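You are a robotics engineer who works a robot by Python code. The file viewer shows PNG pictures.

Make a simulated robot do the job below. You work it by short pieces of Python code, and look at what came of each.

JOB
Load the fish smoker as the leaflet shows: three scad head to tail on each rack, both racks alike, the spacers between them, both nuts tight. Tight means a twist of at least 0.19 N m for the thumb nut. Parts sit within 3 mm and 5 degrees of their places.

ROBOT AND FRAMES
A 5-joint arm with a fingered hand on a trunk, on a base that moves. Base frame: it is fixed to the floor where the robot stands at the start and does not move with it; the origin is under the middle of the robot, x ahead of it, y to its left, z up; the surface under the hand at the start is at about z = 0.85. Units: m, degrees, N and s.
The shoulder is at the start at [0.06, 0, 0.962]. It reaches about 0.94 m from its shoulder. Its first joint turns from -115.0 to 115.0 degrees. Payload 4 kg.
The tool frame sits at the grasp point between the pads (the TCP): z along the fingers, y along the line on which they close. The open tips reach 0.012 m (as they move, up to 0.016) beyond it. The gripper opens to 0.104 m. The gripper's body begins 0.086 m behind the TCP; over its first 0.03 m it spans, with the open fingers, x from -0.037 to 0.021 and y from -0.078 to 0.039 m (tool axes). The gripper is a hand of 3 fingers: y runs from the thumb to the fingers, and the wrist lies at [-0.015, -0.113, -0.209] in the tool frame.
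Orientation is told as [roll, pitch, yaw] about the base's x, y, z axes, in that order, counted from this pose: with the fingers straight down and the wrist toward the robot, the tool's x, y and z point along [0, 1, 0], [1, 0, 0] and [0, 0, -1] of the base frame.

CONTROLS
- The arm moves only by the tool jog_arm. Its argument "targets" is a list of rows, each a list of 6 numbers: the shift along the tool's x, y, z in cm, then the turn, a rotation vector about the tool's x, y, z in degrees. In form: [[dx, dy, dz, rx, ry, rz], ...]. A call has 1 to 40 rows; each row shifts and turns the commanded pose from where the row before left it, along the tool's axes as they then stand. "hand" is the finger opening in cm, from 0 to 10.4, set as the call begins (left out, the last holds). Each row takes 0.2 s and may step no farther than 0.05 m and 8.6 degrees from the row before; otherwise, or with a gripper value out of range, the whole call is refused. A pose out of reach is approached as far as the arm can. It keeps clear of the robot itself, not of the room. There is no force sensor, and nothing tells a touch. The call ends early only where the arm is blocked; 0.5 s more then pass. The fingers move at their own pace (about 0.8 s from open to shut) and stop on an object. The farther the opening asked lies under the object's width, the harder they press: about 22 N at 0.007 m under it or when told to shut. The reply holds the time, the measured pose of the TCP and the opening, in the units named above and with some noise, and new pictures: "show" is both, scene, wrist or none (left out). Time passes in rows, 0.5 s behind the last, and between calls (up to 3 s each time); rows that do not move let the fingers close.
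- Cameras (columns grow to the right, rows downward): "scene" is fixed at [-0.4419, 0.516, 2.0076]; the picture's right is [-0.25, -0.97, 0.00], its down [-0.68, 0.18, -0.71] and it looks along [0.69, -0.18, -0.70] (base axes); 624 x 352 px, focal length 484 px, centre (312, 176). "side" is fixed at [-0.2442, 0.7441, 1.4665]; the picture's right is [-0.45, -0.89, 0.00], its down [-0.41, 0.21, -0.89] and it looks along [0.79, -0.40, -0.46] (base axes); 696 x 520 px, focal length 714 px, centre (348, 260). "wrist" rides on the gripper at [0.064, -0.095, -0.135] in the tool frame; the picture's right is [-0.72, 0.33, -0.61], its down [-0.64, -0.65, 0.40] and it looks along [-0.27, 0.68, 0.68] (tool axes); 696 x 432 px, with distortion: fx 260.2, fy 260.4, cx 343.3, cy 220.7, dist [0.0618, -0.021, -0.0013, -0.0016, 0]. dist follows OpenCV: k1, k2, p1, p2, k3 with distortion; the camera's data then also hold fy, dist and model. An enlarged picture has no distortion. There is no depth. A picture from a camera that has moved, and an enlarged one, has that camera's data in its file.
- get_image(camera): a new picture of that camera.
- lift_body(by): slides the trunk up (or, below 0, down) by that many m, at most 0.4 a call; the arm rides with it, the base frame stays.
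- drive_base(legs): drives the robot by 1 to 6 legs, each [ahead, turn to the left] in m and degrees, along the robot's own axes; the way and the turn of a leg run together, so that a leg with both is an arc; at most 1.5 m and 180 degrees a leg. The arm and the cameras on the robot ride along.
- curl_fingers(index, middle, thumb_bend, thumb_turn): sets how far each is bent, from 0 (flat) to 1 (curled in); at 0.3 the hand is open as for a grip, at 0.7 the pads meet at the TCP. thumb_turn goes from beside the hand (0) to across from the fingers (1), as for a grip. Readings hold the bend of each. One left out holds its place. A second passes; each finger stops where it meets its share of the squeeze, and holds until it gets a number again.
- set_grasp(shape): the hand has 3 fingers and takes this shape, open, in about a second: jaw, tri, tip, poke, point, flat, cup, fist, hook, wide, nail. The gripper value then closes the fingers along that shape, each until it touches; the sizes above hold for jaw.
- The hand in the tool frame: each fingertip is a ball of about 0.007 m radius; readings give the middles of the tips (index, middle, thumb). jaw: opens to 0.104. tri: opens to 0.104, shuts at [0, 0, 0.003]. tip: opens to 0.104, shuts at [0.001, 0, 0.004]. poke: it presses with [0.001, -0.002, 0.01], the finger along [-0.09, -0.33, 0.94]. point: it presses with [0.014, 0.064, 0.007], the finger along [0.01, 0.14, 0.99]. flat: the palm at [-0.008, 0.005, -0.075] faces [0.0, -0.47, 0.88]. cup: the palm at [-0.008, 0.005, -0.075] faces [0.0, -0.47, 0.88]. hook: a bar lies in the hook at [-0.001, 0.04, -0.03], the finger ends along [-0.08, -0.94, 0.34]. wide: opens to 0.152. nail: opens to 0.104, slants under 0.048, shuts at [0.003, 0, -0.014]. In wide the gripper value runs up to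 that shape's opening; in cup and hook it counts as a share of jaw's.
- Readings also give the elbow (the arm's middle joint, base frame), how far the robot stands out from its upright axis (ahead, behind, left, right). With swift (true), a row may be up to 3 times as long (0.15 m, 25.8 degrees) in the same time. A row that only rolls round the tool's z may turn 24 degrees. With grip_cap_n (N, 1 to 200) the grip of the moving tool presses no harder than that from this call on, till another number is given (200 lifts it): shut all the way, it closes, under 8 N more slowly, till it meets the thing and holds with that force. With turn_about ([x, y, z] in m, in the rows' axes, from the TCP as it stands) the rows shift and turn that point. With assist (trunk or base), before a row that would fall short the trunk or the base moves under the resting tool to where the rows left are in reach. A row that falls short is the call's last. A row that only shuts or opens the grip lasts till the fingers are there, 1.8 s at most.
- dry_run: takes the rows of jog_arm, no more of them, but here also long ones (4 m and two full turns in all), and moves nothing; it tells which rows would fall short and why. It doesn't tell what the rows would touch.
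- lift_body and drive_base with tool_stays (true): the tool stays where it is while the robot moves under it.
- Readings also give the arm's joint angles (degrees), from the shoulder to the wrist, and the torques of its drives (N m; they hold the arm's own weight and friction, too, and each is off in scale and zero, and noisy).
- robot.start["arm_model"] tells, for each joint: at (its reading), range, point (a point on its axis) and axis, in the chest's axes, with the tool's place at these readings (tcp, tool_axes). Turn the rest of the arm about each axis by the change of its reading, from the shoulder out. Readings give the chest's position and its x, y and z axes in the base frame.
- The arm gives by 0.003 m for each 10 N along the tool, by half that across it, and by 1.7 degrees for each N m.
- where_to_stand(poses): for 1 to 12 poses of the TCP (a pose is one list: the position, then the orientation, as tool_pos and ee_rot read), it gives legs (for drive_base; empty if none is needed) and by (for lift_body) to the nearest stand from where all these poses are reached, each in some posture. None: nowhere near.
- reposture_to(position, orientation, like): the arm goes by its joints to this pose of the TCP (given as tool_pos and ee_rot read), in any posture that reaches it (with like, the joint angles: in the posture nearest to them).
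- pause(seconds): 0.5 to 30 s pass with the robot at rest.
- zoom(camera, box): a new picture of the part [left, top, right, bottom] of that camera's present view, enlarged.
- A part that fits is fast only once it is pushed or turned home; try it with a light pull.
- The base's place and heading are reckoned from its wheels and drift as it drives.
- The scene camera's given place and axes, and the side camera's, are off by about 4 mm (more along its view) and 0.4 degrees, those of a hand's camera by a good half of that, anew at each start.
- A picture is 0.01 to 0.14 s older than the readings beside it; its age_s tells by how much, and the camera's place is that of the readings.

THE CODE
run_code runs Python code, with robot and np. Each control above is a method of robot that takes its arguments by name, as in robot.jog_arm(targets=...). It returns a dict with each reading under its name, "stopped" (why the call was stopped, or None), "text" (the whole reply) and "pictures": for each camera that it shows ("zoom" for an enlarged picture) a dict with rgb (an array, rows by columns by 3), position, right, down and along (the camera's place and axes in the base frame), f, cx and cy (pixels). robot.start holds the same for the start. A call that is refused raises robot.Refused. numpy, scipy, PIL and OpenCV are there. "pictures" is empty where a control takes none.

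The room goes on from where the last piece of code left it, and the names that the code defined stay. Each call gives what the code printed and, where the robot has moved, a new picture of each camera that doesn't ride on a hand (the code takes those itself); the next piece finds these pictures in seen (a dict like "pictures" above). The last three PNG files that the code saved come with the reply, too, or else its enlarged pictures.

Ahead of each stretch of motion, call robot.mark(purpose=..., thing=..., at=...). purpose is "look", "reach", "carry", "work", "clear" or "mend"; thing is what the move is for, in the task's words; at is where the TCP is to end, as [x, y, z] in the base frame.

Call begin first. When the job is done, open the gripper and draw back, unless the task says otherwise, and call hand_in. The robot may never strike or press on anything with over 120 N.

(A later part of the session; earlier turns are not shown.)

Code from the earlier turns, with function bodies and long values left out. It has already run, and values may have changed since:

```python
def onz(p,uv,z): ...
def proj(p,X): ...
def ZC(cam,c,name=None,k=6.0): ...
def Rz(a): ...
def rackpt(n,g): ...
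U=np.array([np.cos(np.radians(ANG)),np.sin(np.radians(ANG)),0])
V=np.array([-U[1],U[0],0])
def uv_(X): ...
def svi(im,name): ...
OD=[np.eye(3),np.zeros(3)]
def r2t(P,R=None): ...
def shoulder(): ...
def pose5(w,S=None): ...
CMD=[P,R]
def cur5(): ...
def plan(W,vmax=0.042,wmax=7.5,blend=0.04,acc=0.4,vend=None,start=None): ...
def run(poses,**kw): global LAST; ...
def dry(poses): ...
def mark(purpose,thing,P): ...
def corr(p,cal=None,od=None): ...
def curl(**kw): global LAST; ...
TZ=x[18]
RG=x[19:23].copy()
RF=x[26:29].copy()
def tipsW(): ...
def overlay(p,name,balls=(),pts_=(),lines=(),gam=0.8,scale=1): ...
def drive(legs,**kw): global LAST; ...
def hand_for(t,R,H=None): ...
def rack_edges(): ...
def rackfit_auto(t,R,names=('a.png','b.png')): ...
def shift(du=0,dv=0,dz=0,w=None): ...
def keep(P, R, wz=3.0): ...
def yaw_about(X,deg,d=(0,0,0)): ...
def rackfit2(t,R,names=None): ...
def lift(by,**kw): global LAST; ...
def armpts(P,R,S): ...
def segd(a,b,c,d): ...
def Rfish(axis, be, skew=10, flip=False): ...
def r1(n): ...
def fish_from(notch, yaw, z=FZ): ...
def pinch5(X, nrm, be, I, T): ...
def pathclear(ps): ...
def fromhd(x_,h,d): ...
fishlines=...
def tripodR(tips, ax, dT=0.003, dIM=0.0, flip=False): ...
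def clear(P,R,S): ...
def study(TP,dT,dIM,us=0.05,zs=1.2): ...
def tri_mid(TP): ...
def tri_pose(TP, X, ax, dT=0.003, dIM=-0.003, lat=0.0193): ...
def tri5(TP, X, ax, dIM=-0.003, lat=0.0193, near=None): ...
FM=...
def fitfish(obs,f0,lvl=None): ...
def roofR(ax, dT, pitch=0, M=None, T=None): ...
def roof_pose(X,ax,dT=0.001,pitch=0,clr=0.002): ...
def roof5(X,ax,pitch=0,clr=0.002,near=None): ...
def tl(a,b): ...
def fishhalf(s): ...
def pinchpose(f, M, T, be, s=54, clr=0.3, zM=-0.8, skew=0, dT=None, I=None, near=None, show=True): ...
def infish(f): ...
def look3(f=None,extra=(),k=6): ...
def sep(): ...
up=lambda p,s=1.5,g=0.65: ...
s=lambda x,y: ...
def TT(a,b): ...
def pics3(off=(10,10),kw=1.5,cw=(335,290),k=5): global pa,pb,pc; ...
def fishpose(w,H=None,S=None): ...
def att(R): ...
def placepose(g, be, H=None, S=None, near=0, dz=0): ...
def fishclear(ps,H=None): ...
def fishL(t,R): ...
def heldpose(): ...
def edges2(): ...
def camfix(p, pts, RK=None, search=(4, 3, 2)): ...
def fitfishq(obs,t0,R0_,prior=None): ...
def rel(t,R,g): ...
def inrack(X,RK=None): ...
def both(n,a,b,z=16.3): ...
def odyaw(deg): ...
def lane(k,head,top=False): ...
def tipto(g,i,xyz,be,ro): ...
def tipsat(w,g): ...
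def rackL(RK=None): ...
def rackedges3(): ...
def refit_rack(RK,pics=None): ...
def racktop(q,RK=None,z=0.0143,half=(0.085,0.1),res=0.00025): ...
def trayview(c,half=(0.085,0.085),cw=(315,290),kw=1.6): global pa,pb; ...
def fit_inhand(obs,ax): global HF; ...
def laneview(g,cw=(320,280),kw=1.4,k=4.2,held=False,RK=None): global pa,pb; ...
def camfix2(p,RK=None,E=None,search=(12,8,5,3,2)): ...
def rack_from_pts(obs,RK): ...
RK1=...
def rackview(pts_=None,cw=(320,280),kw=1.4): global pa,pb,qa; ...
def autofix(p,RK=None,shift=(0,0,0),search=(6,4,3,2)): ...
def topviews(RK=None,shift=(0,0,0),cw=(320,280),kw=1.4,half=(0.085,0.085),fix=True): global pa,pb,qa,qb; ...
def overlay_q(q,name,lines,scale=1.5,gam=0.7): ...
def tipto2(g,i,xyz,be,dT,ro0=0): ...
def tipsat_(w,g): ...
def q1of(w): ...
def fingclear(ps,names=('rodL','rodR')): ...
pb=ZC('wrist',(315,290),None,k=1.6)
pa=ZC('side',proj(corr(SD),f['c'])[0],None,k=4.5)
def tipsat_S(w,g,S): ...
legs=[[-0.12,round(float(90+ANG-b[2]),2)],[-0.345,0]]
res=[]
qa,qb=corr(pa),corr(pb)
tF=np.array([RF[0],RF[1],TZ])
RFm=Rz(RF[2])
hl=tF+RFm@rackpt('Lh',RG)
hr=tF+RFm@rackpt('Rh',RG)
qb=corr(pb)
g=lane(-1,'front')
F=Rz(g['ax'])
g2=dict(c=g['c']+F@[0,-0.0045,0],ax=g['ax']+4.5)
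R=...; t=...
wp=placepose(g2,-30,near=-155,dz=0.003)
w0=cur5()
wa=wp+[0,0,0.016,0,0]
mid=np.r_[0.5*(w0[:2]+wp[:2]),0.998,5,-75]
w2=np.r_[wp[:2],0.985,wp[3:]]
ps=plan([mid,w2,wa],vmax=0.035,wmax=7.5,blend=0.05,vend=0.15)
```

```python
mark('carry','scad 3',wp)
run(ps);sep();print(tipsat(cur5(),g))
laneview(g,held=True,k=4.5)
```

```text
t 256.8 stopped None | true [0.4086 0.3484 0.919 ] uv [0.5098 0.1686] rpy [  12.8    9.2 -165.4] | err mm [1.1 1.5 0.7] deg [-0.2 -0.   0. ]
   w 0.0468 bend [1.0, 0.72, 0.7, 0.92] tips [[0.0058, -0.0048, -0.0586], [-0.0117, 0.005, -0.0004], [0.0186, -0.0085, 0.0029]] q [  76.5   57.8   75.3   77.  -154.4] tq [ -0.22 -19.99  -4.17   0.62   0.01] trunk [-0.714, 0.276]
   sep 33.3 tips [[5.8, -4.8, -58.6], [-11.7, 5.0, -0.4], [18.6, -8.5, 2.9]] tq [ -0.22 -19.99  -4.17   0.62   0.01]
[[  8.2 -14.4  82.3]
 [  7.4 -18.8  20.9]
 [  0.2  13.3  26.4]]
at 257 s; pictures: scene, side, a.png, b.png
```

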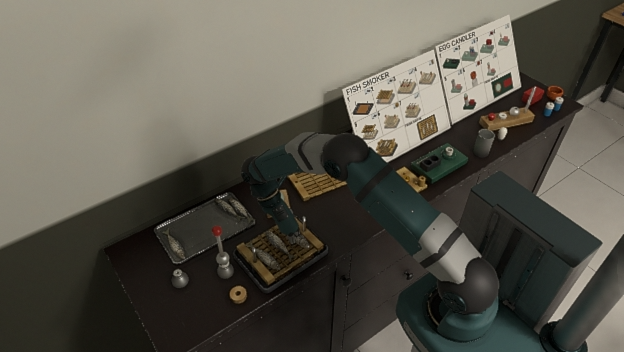

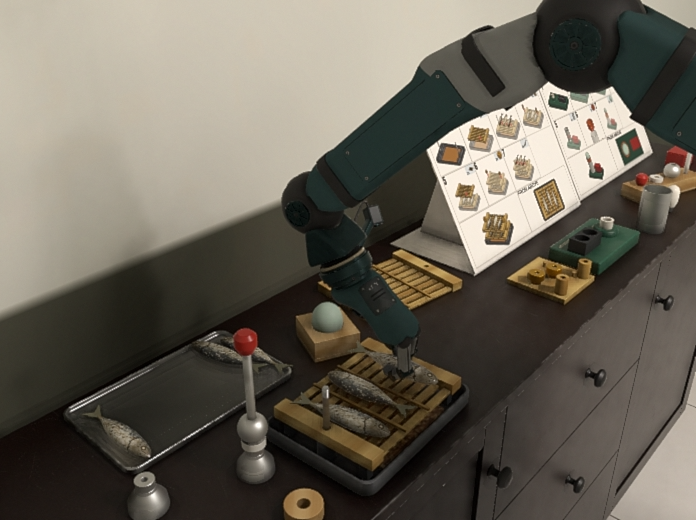

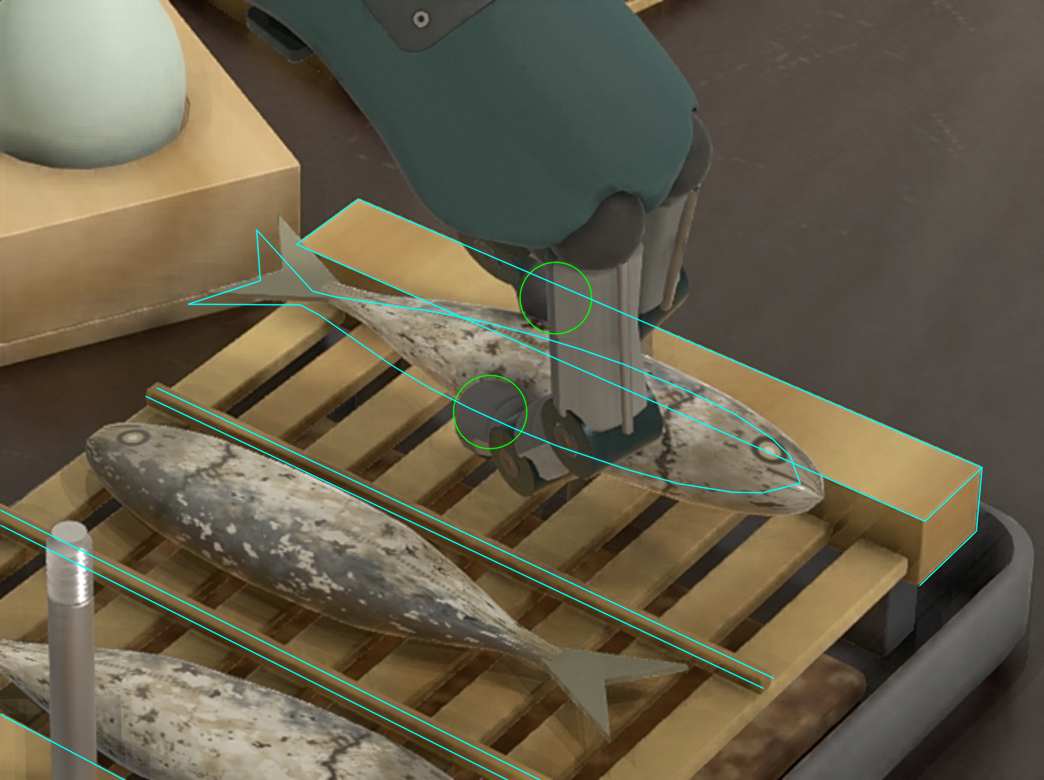

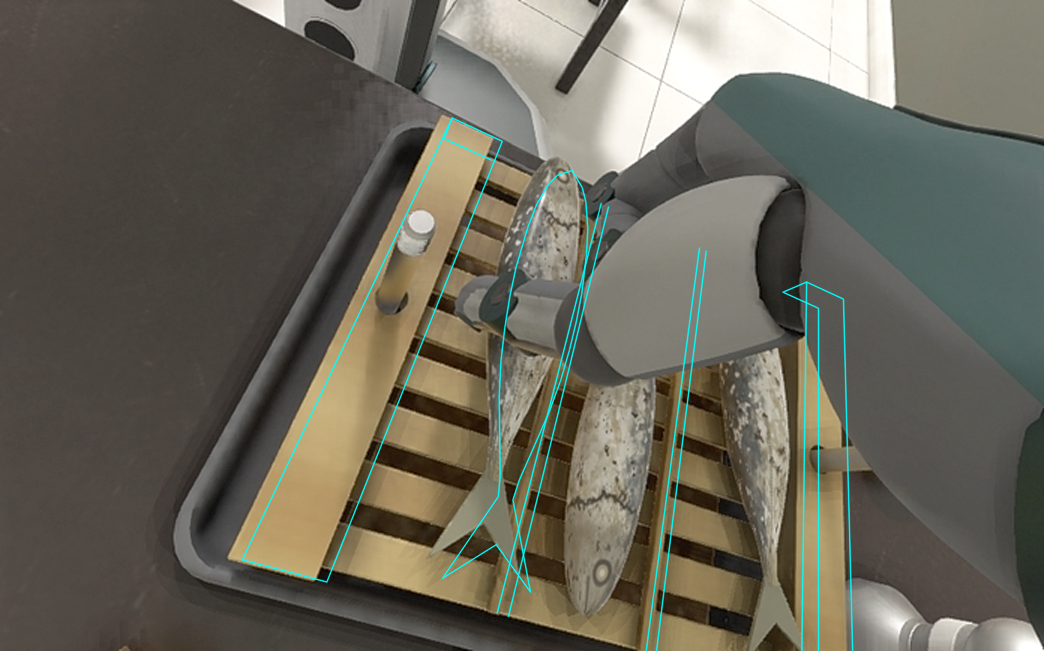

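```python
qa=corr(pa);qb=autofix(pb,RK1,(-0.003*V))
overlay_q(qb,'b.png',rackL())
obs=[('eye',qa,s(768,448)),('notch',qa,s(279,270)),('tl',qa,s(282,218)),('tr',qa,s(208,296)),('nose',qa,s(823,494)),('eye',qb,s(564,176)),('notch',qb,s(484,525)),('tl',qb,s(431,553)),('tr',qb,s(520,566))]
t,R=fitfishq(obs,*heldpose());rel(t,R,g);rel(*heldpose(),g)
q0=corr(pb)
t0,R0h=heldpose()
for n,q,uv in obs[5:]: print(n,(proj(q0,t0+R0h@FM[n])[0]-uv).round(1))
pb2=ZC('wrist',(335,290),None,k=1.5);svi(up(pb2),'c.png')
```

```text
edges 241 median 0.53 t [0.3949 0.385  0.8802] yaw,far-down,left-up [25.35 -0.03  0.01]
apparent rack shift uvz [-0.2 -3.5  0. ]
res [ 2.1  0.1  2.2  1.2 -1.7 -0.4  1.3 -0.2 -2.6  0.2 -0.1 -1.9  0.9 -1.7  0.5  1.  -0.8  3.1]
centre (along, left, up) mm [ 2.4 -4.1 20.6] yaw, nose-down, left-up [ 3.7  1.4 11.7]
centre (along, left, up) mm [-1.7 -5.4 19.6] yaw, nose-down, left-up [ 4.5 -0.2  8.7]
eye [5.6 6.9]
notch [ 7.9 12.8]
tl [ 7.4 16.5]
tr [ 6.7 17.1]
at 257 s; pictures: b.png, c.png
```

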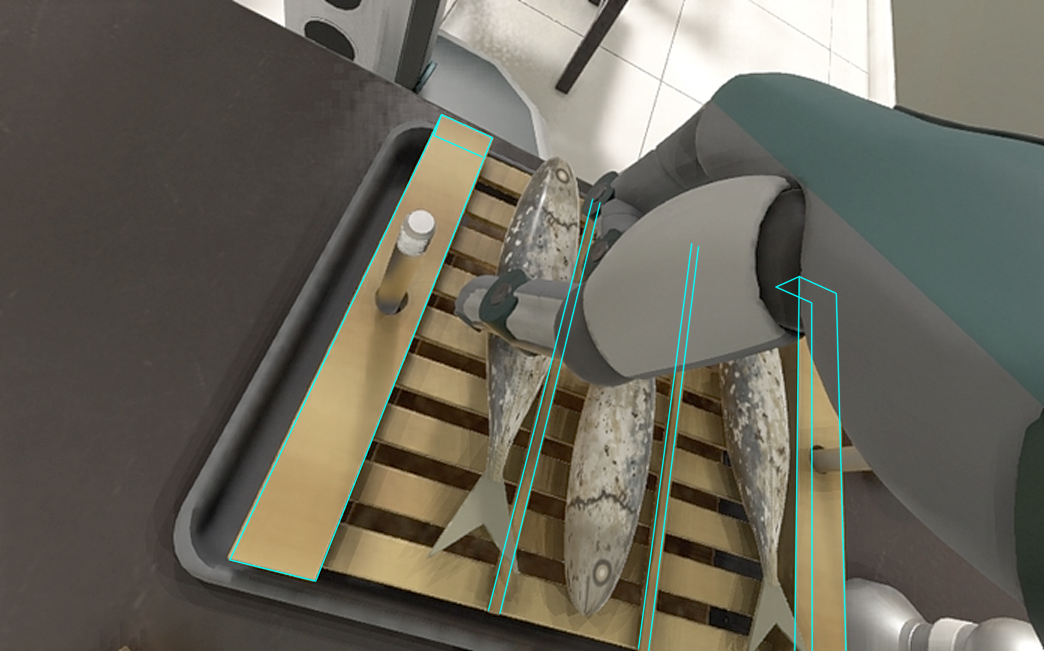

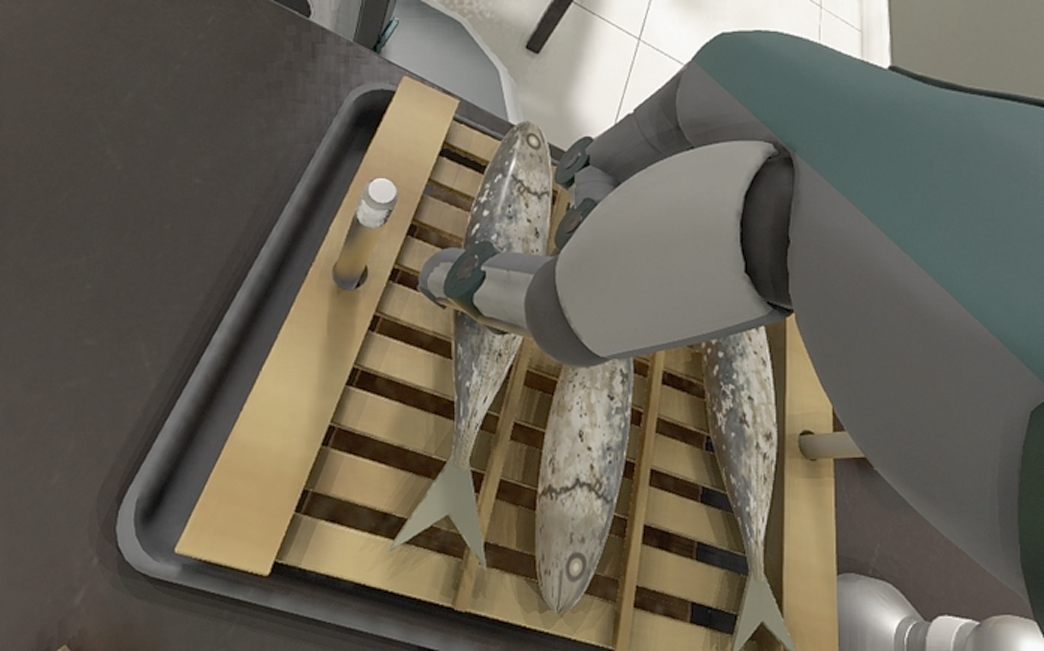

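```python
Pc,Rc_=r2t(*CMD);HF=(Rc_.T@(t-Pc),Rc_.T@R)
g2=dict(c=g['c']+F@[-0.001,-0.0052,0],ax=g['ax']+4.3)
w=placepose(g2,-30.5,near=-155,dz=0.0);dT=11.3-tipsat(w,g)[2,2];wp=w+[0,0,dT/1000,0,0]
print(wp,tipsat(wp,g).tolist());rel(*fishpose(wp),g)
ps=plan([wp+[0,0,0.006,0,0],wp],vmax=0.006,blend=0.004,vend=0.25);fingclear(ps)
mark('carry','scad 3',wp)
run(ps);sep();print(infish(g))
laneview(g,held=True,k=4.5)
```

```text
[   0.4101    0.3492    0.9035  -30.5    -155.5066] [[4.3, -15.0, 67.5], [4.2, -19.8, 6.1], [-3.5, 12.2, 11.3]]
centre (along, left, up) mm [-1.  -5.2  5.7] yaw, nose-down, left-up [ 4.5  0.9 11.3]
finger clearance [(0.0108, 'Ttip'), (0.0188, 'Tprox'), (0.0297, 'Tmcp')]
t 258.3 stopped None | true [0.4082 0.3488 0.9036] uv [0.5096 0.1692] rpy [  12.3    8.5 -164.6] | err mm [-1.9 -0.4  0.1] deg [-0.   0.1  0.1]
   w 0.0468 bend [1.0, 0.72, 0.7, 0.92] tips [[0.0058, -0.0048, -0.0586], [-0.0117, 0.005, -0.0004], [0.0186, -0.0085, 0.0029]] q [  76.6   60.2   73.5   76.9 -155.5] tq [  0.12 -19.37  -5.02   0.71   0.12] trunk [-0.714, 0.276]
   sep 33.3 tips [[5.8, -4.8, -58.6], [-11.7, 5.0, -0.4], [18.6, -8.5, 2.9]] tq [  0.12 -19.37  -5.02   0.71   0.12]
[[  6.1 -15.5  67.7]
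 [  6.  -20.2   6.3]
 [ -1.7  11.8  11.5]]
at 258 s; pictures: scene, side, a.png, b.png
```

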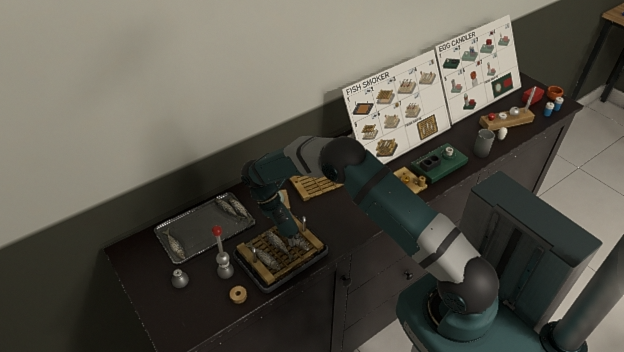

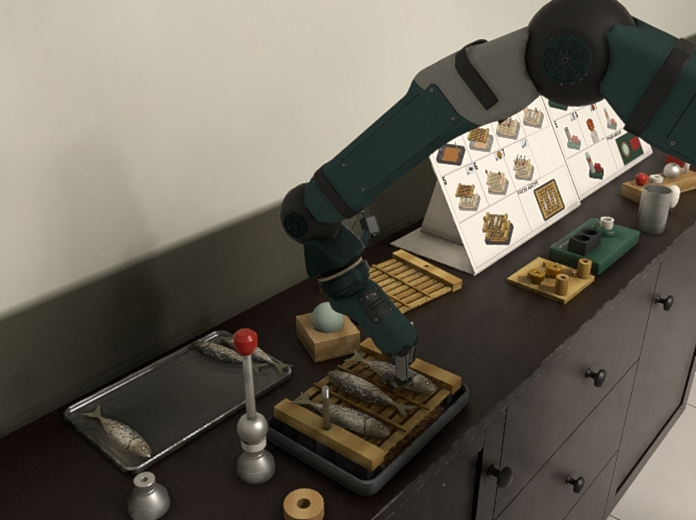

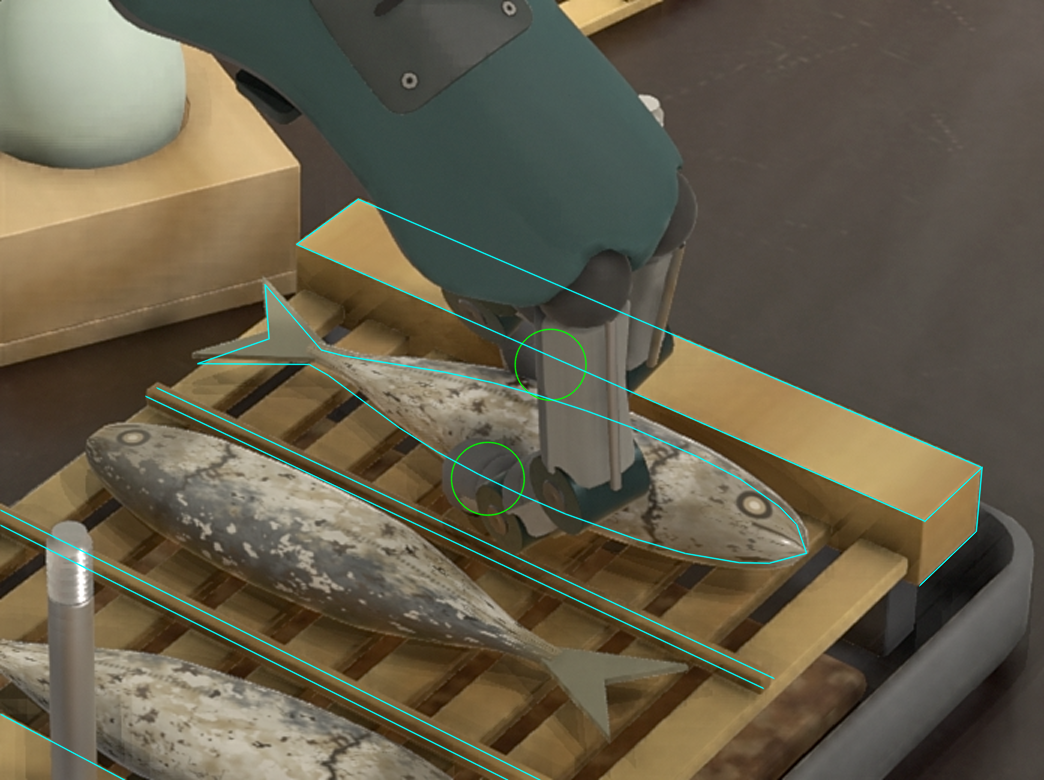

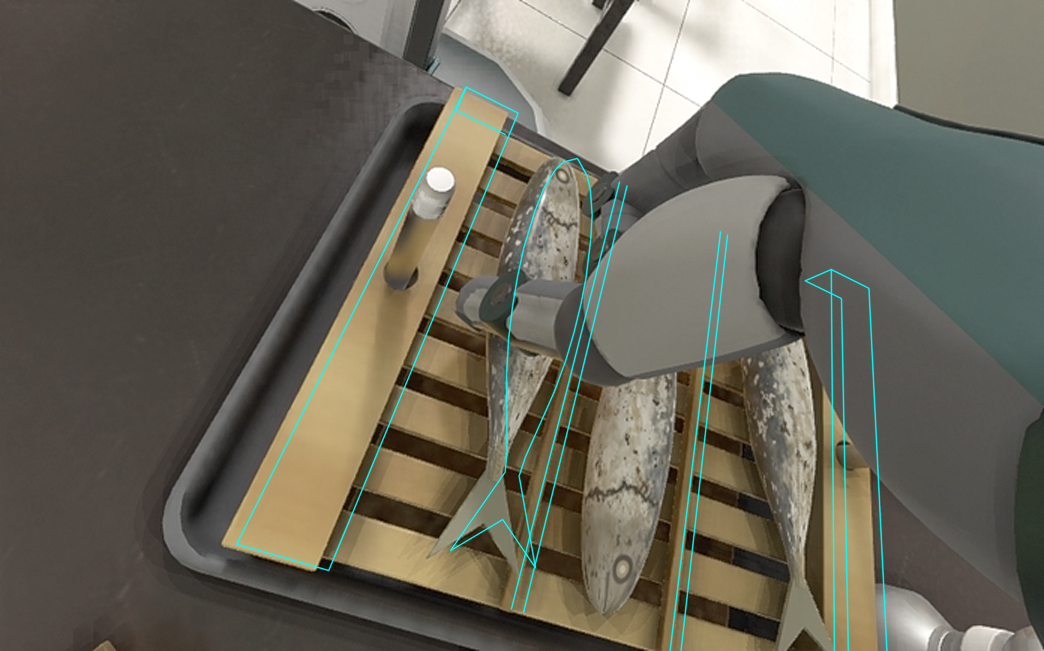

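```python
wp=cur5()+[0,0,-0.002,0,0]
run([pose5(wp)]);sep()
mark('clear','scad 3',wp)
curl(thumb_bend=0.67,thumb_turn=0.86);sep();print(infish(g))
topviews(RK1,shift=-0.003*V)
overlay(pa,'c.png',lines=rackL()+fishlines(g),scale=1.5,balls=tipsW()[1:])
```

```text
t 258.8 stopped None | true [0.4099 0.3499 0.9027] uv [0.5116 0.1696] rpy [  12.3    8.4 -164.6] | err mm [-0.2  0.7  1.2] deg [-0.1  0.2  0.1]
   w 0.0468 bend [1.0, 0.72, 0.7, 0.92] tips [[0.0058, -0.0048, -0.0586], [-0.0117, 0.005, -0.0004], [0.0186, -0.0085, 0.0029]] q [  76.6   60.4   73.4   76.8 -155.5] tq [  0.25 -19.89  -5.03   0.64   0.07] trunk [-0.714, 0.276]
   sep 33.3 tips [[5.8, -4.8, -58.6], [-11.7, 5.0, -0.4], [18.6, -8.5, 2.9]] tq [  0.25 -19.89  -5.03   0.64   0.07]
bend [1.0, 0.73, 0.44, 0.9] w 0.0478 stopped None tips [[0.0058, -0.0048, -0.0586], [-0.0102, 0.001, -0.0015], [0.0182, -0.0146, 0.0034]]
   x,h,d [[5.8, 31.4, -49.7], [-10.2, 1.7, -0.6], [18.2, -13.7, -6.1]]
   sep 32.8 tips [[5.8, -4.8, -58.6], [-10.2, 1.0, -1.5], [18.2, -14.6, 3.4]] tq [ -0.07 -19.78  -4.72   0.61   0.11]
[[  4.1 -15.8  67.1]
 [  0.6 -18.7   7.6]
 [ -9.7  12.2  11.2]]
edges 216 median 0.55 t [0.3954 0.3868 0.8802] yaw,far-down,left-up [25.26 -0.03  0.01]
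apparent rack shift uvz [ 1. -2.  0.]
at 260 s; pictures: scene, side, a.png, b.png, c.png
```

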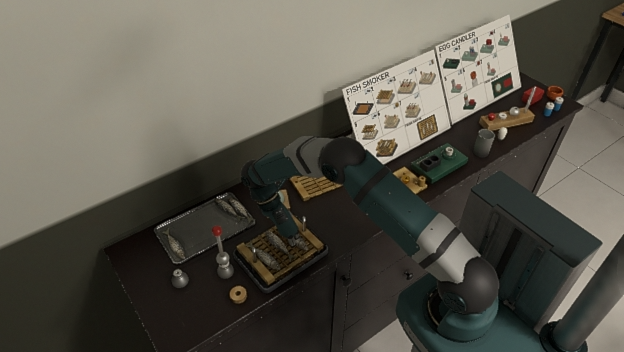

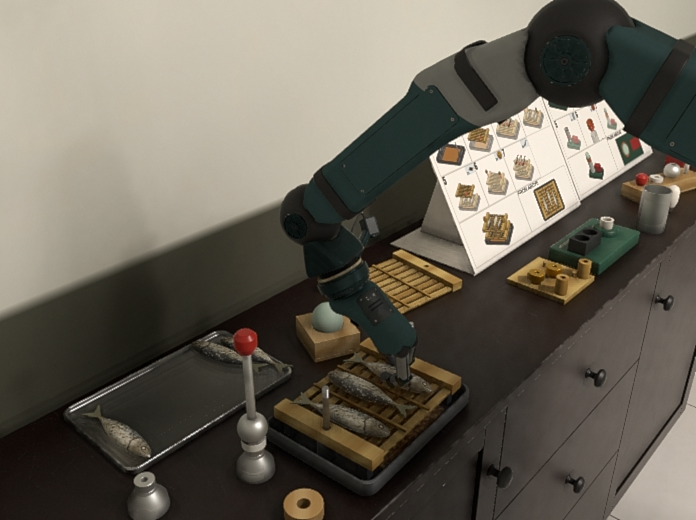

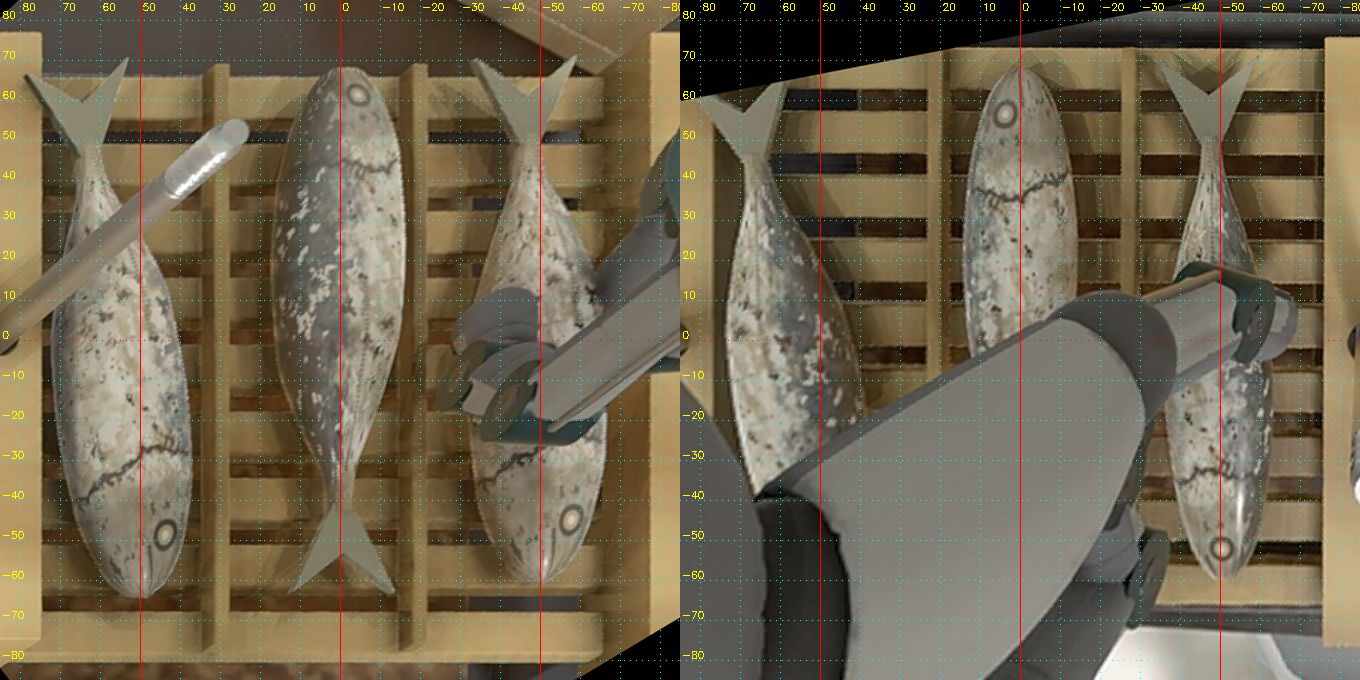

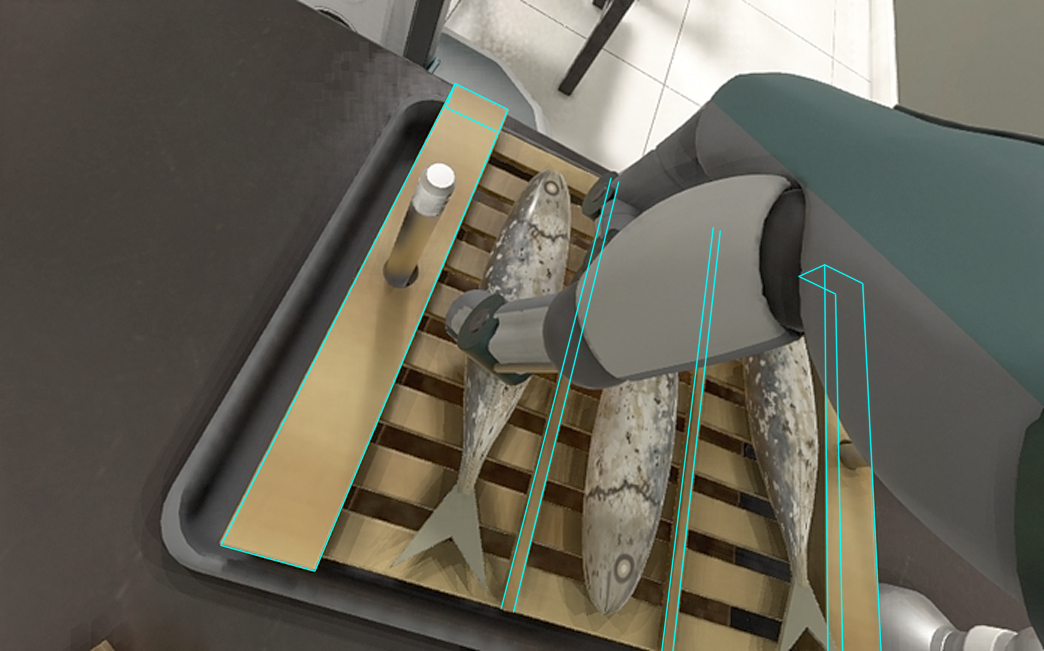

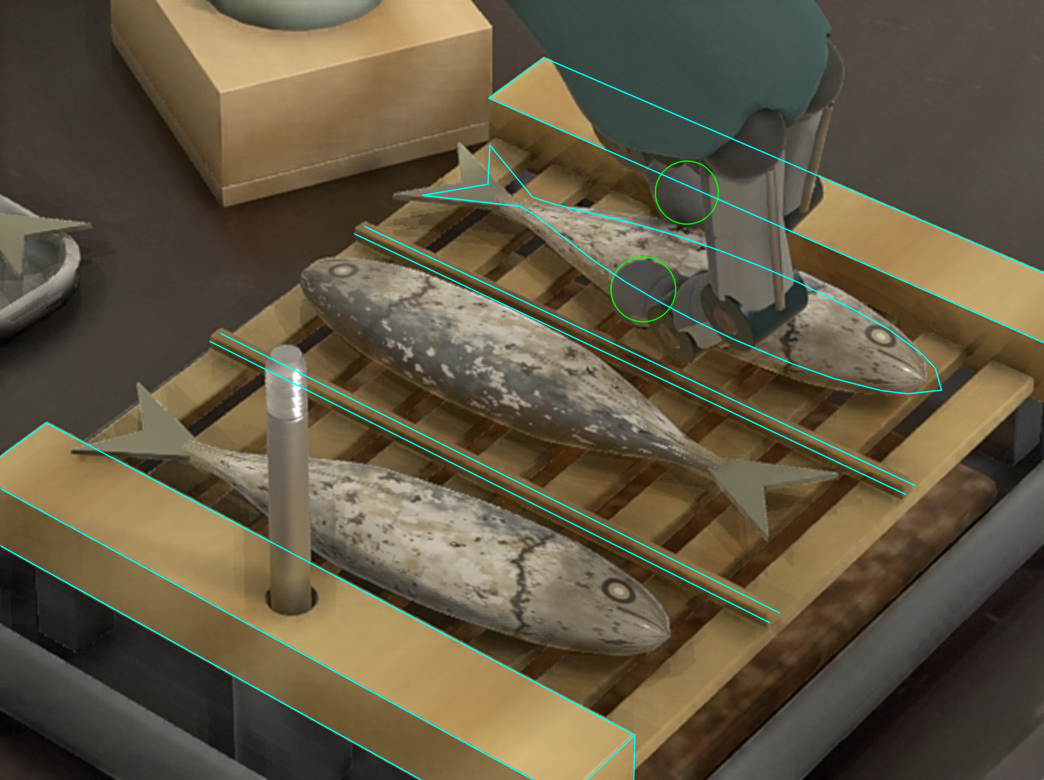

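```python
w=cur5();w1=w+[0,0,-0.0028,0,0];d=F@[0.0058,0.0008,0];w2=w1+np.r_[d,0,0]
mark('work','scad 3',w2)
ps=plan([w1,w2],vmax=0.003,blend=0.001,acc=0.6);print(len(ps))
run(ps);sep();print(infish(g))
topviews(RK1,shift=-0.003*V)
overlay(pa,'c.png',lines=rackL()+fishlines(g),scale=1.5,balls=tipsW()[1:])
```

```text
5
t 261.6 stopped None | true [0.4051 0.3452 0.8992] uv [0.5054 0.1669] rpy [  12.3    8.5 -164.6] | err mm [-0.  -0.9  0.5] deg [-0.   0.1  0. ]
   w 0.0478 bend [1.0, 0.73, 0.67, 0.91] tips [[0.0058, -0.0048, -0.0586], [-0.0102, 0.001, -0.0015], [0.0189, -0.0151, 0.0035]] q [  76.6   59.9   74.9   75.7 -155.5] tq [ -0.22 -19.23  -4.84   0.67   0.07] trunk [-0.714, 0.276]
   sep 33.6 tips [[5.8, -4.8, -58.6], [-10.2, 1.0, -1.5], [18.9, -15.1, 3.5]] tq [ -0.22 -19.23  -4.84   0.67   0.07]
[[ 10.4 -13.4  63.3]
 [  6.9 -16.4   3.8]
 [ -3.8  15.3   7.5]]
edges 211 median 0.68 t [0.3945 0.3851 0.8802] yaw,far-down,left-up [25.31 -0.03  0.01]
apparent rack shift uvz [-0.5 -3.2  0. ]
at 262 s; pictures: scene, side, a.png, b.png, c.png
```

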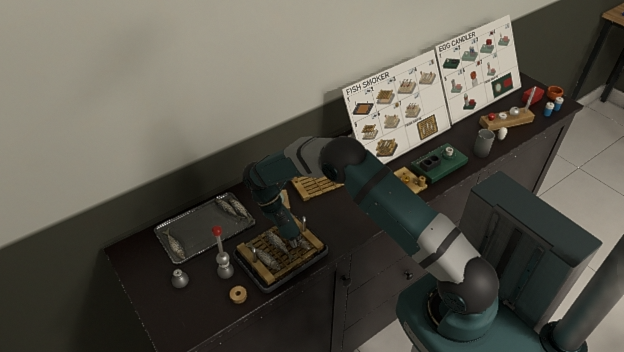

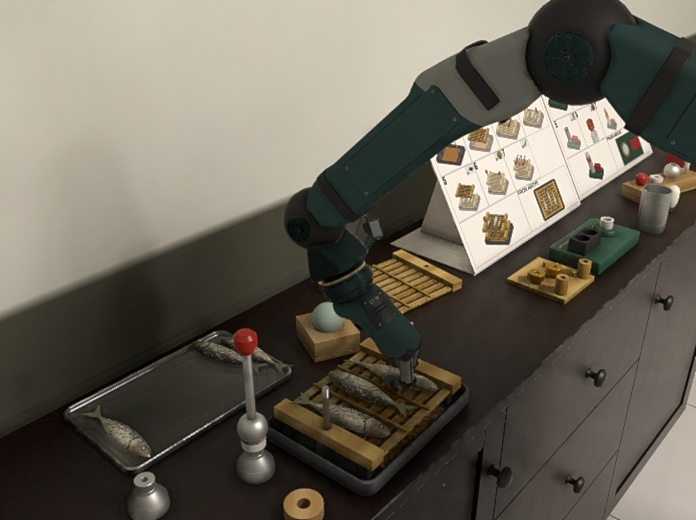

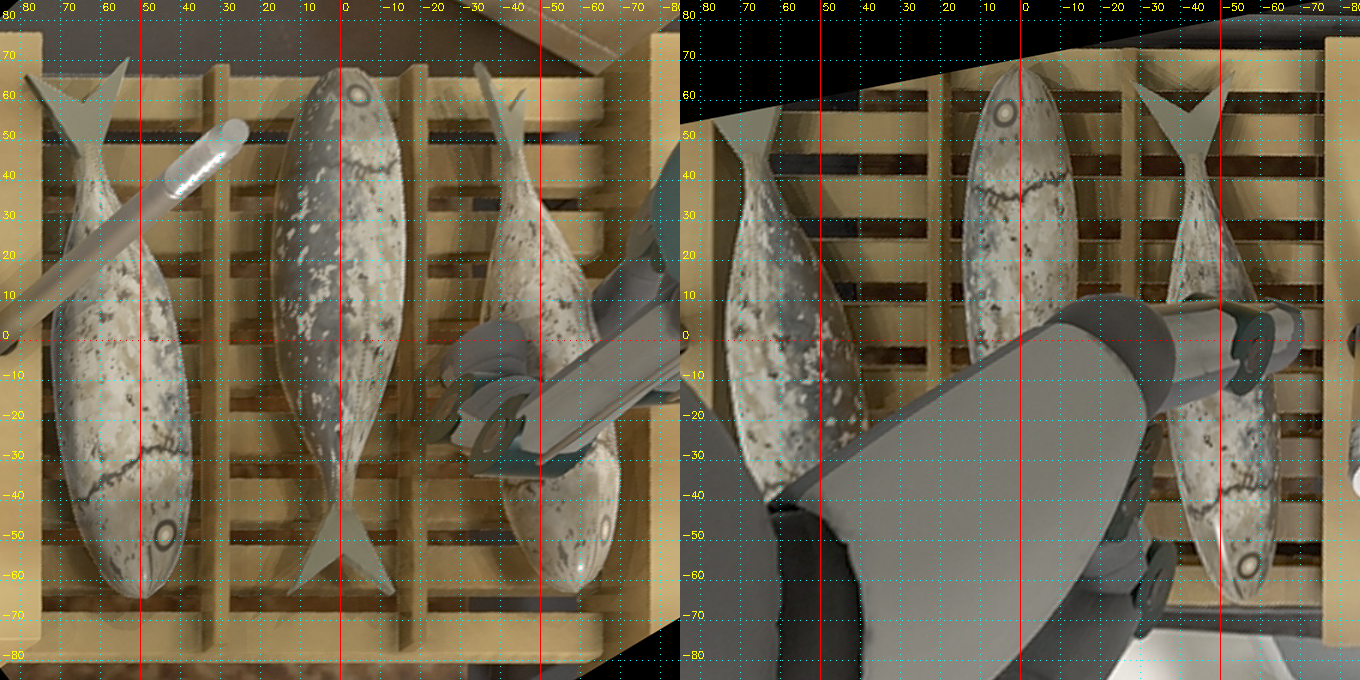

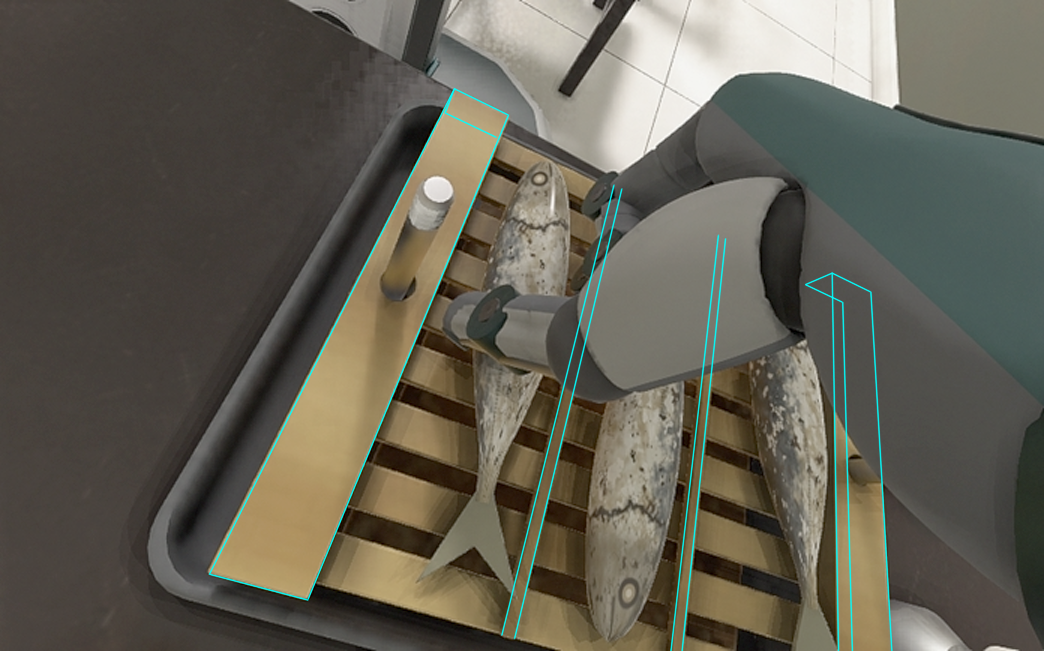

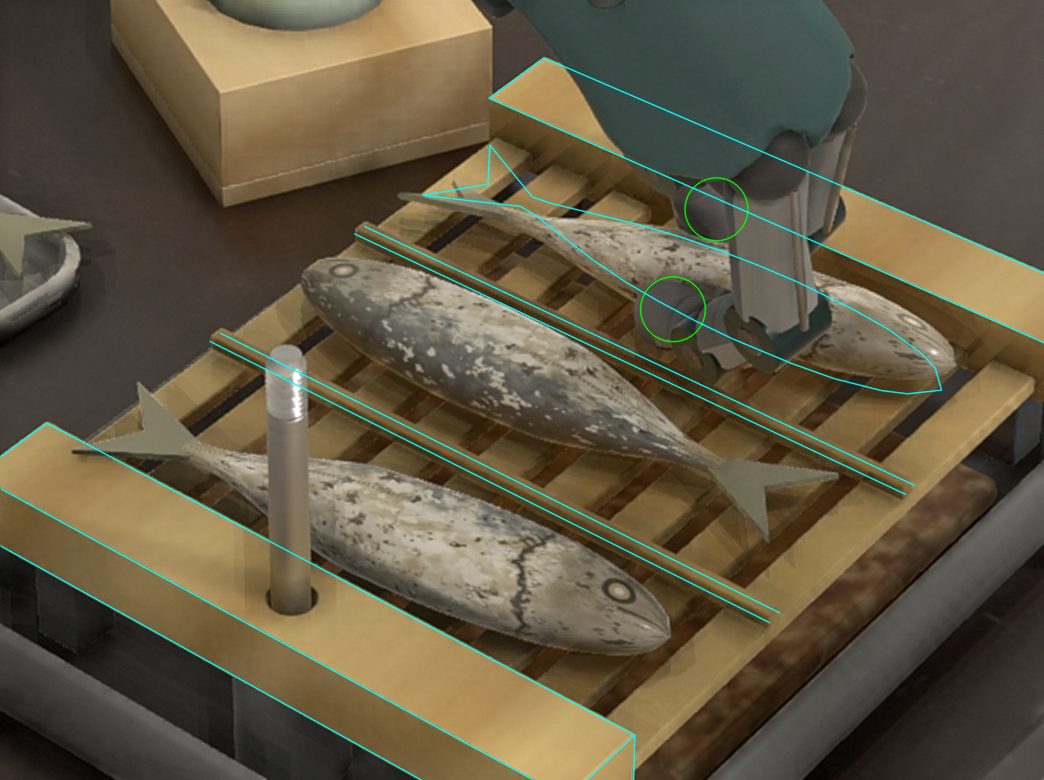

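```python
obs=[('eye',qa,s(912,321)),('notch',qa,s(453,200)),('tl',qa,s(456,183)),('tr',qa,s(400,196)),('eye',qb,s(540,178)),('notch',qb,s(475,546)),('tl',qb,s(418,582)),('tr',qb,s(511,595))]
t,R=fitfishq(obs,g['c'],Rz(g['ax']));rel(t,R,g)
print('belly point',((t+R@[0.015,0,0]-g['c'])@F*1000).round(1))
```

```text
res [-0.9 -0.1  5.4  0.6 -1.6  0.   0.1  0.3 -0.3  0.1 -0.8  1.2 -0.5 -0.7  2.6  2.2]
centre (along, left, up) mm [-1.6 -1.5  0.7] yaw, nose-down, left-up [  6.8  -1.4 -23.9]
belly point [13.3  0.2  1.1]
at 262 s; pictures: none, as the robot has not moved
```

```python
X=tipsW()[1:].mean(0);L_=F[:,1];dl=lambda a,z=0:(a*(L_@U),a*(L_@V),z)
w1=yaw_about(X,-6,dl(0.002,0.0003));w2=yaw_about(X,-6,dl(0.004,0.004))
print(tipsat(cur5(),g)[1:].tolist(),tipsat(w1,g)[1:].tolist(),tipsat(w2,g)[1:].tolist())
ps=plan([w1,w2],vmax=0.003,wmax=2.5,blend=0.002,acc=0.6);print(len(ps));fingclear(ps)
mark('work','scad 3',w2)
run(ps);sep();print(infish(g))
topviews(RK1,shift=-0.003*V)
overlay(pa,'c.png',lines=rackL()+fishlines(g),scale=1.5,balls=tipsW()[1:])
```

```text
[[6.5, -17.2, 3.3], [-4.2, 14.5, 7.0]] [[4.8, -15.5, 3.0], [-2.6, 16.8, 8.8]] [[4.8, -13.5, 6.8], [-2.6, 18.8, 12.4]]
6
finger clearance [(0.0055, 'Ttip'), (0.0149, 'Tprox'), (0.0232, 'Tmcp')]
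t 263.3 stopped None | true [0.4069 0.3442 0.9042] uv [0.5066 0.1653] rpy [  15.3   10.2 -169.9] | err mm [-0.3  0.9  1.5] deg [ 0.1 -0.1  0. ]
   w 0.0477 bend [1.0, 0.73, 0.68, 0.91] tips [[0.0058, -0.0048, -0.0586], [-0.0112, 0.0014, -0.0007], [0.0186, -0.0147, 0.0028]] q [  76.6   59.9   74.4   75.9 -148.9] tq [ -0.1  -19.22  -4.98   0.7    0.05] trunk [-0.714, 0.276]
   sep 34.1 tips [[5.8, -4.8, -58.6], [-11.2, 1.4, -0.7], [18.6, -14.7, 2.8]] tq [ -0.1  -19.22  -4.98   0.7    0.05]
[[  9.4 -15.4  67.7]
 [  4.7 -15.3   7.2]
 [ -2.3  17.2  14.5]]
edges 189 median 0.77 t [0.3946 0.3853 0.8802] yaw,far-down,left-up [25.31 -0.03  0.01]
apparent rack shift uvz [-0.3 -3.1  0. ]
at 263 s; pictures: scene, side, a.png, b.png, c.png
```

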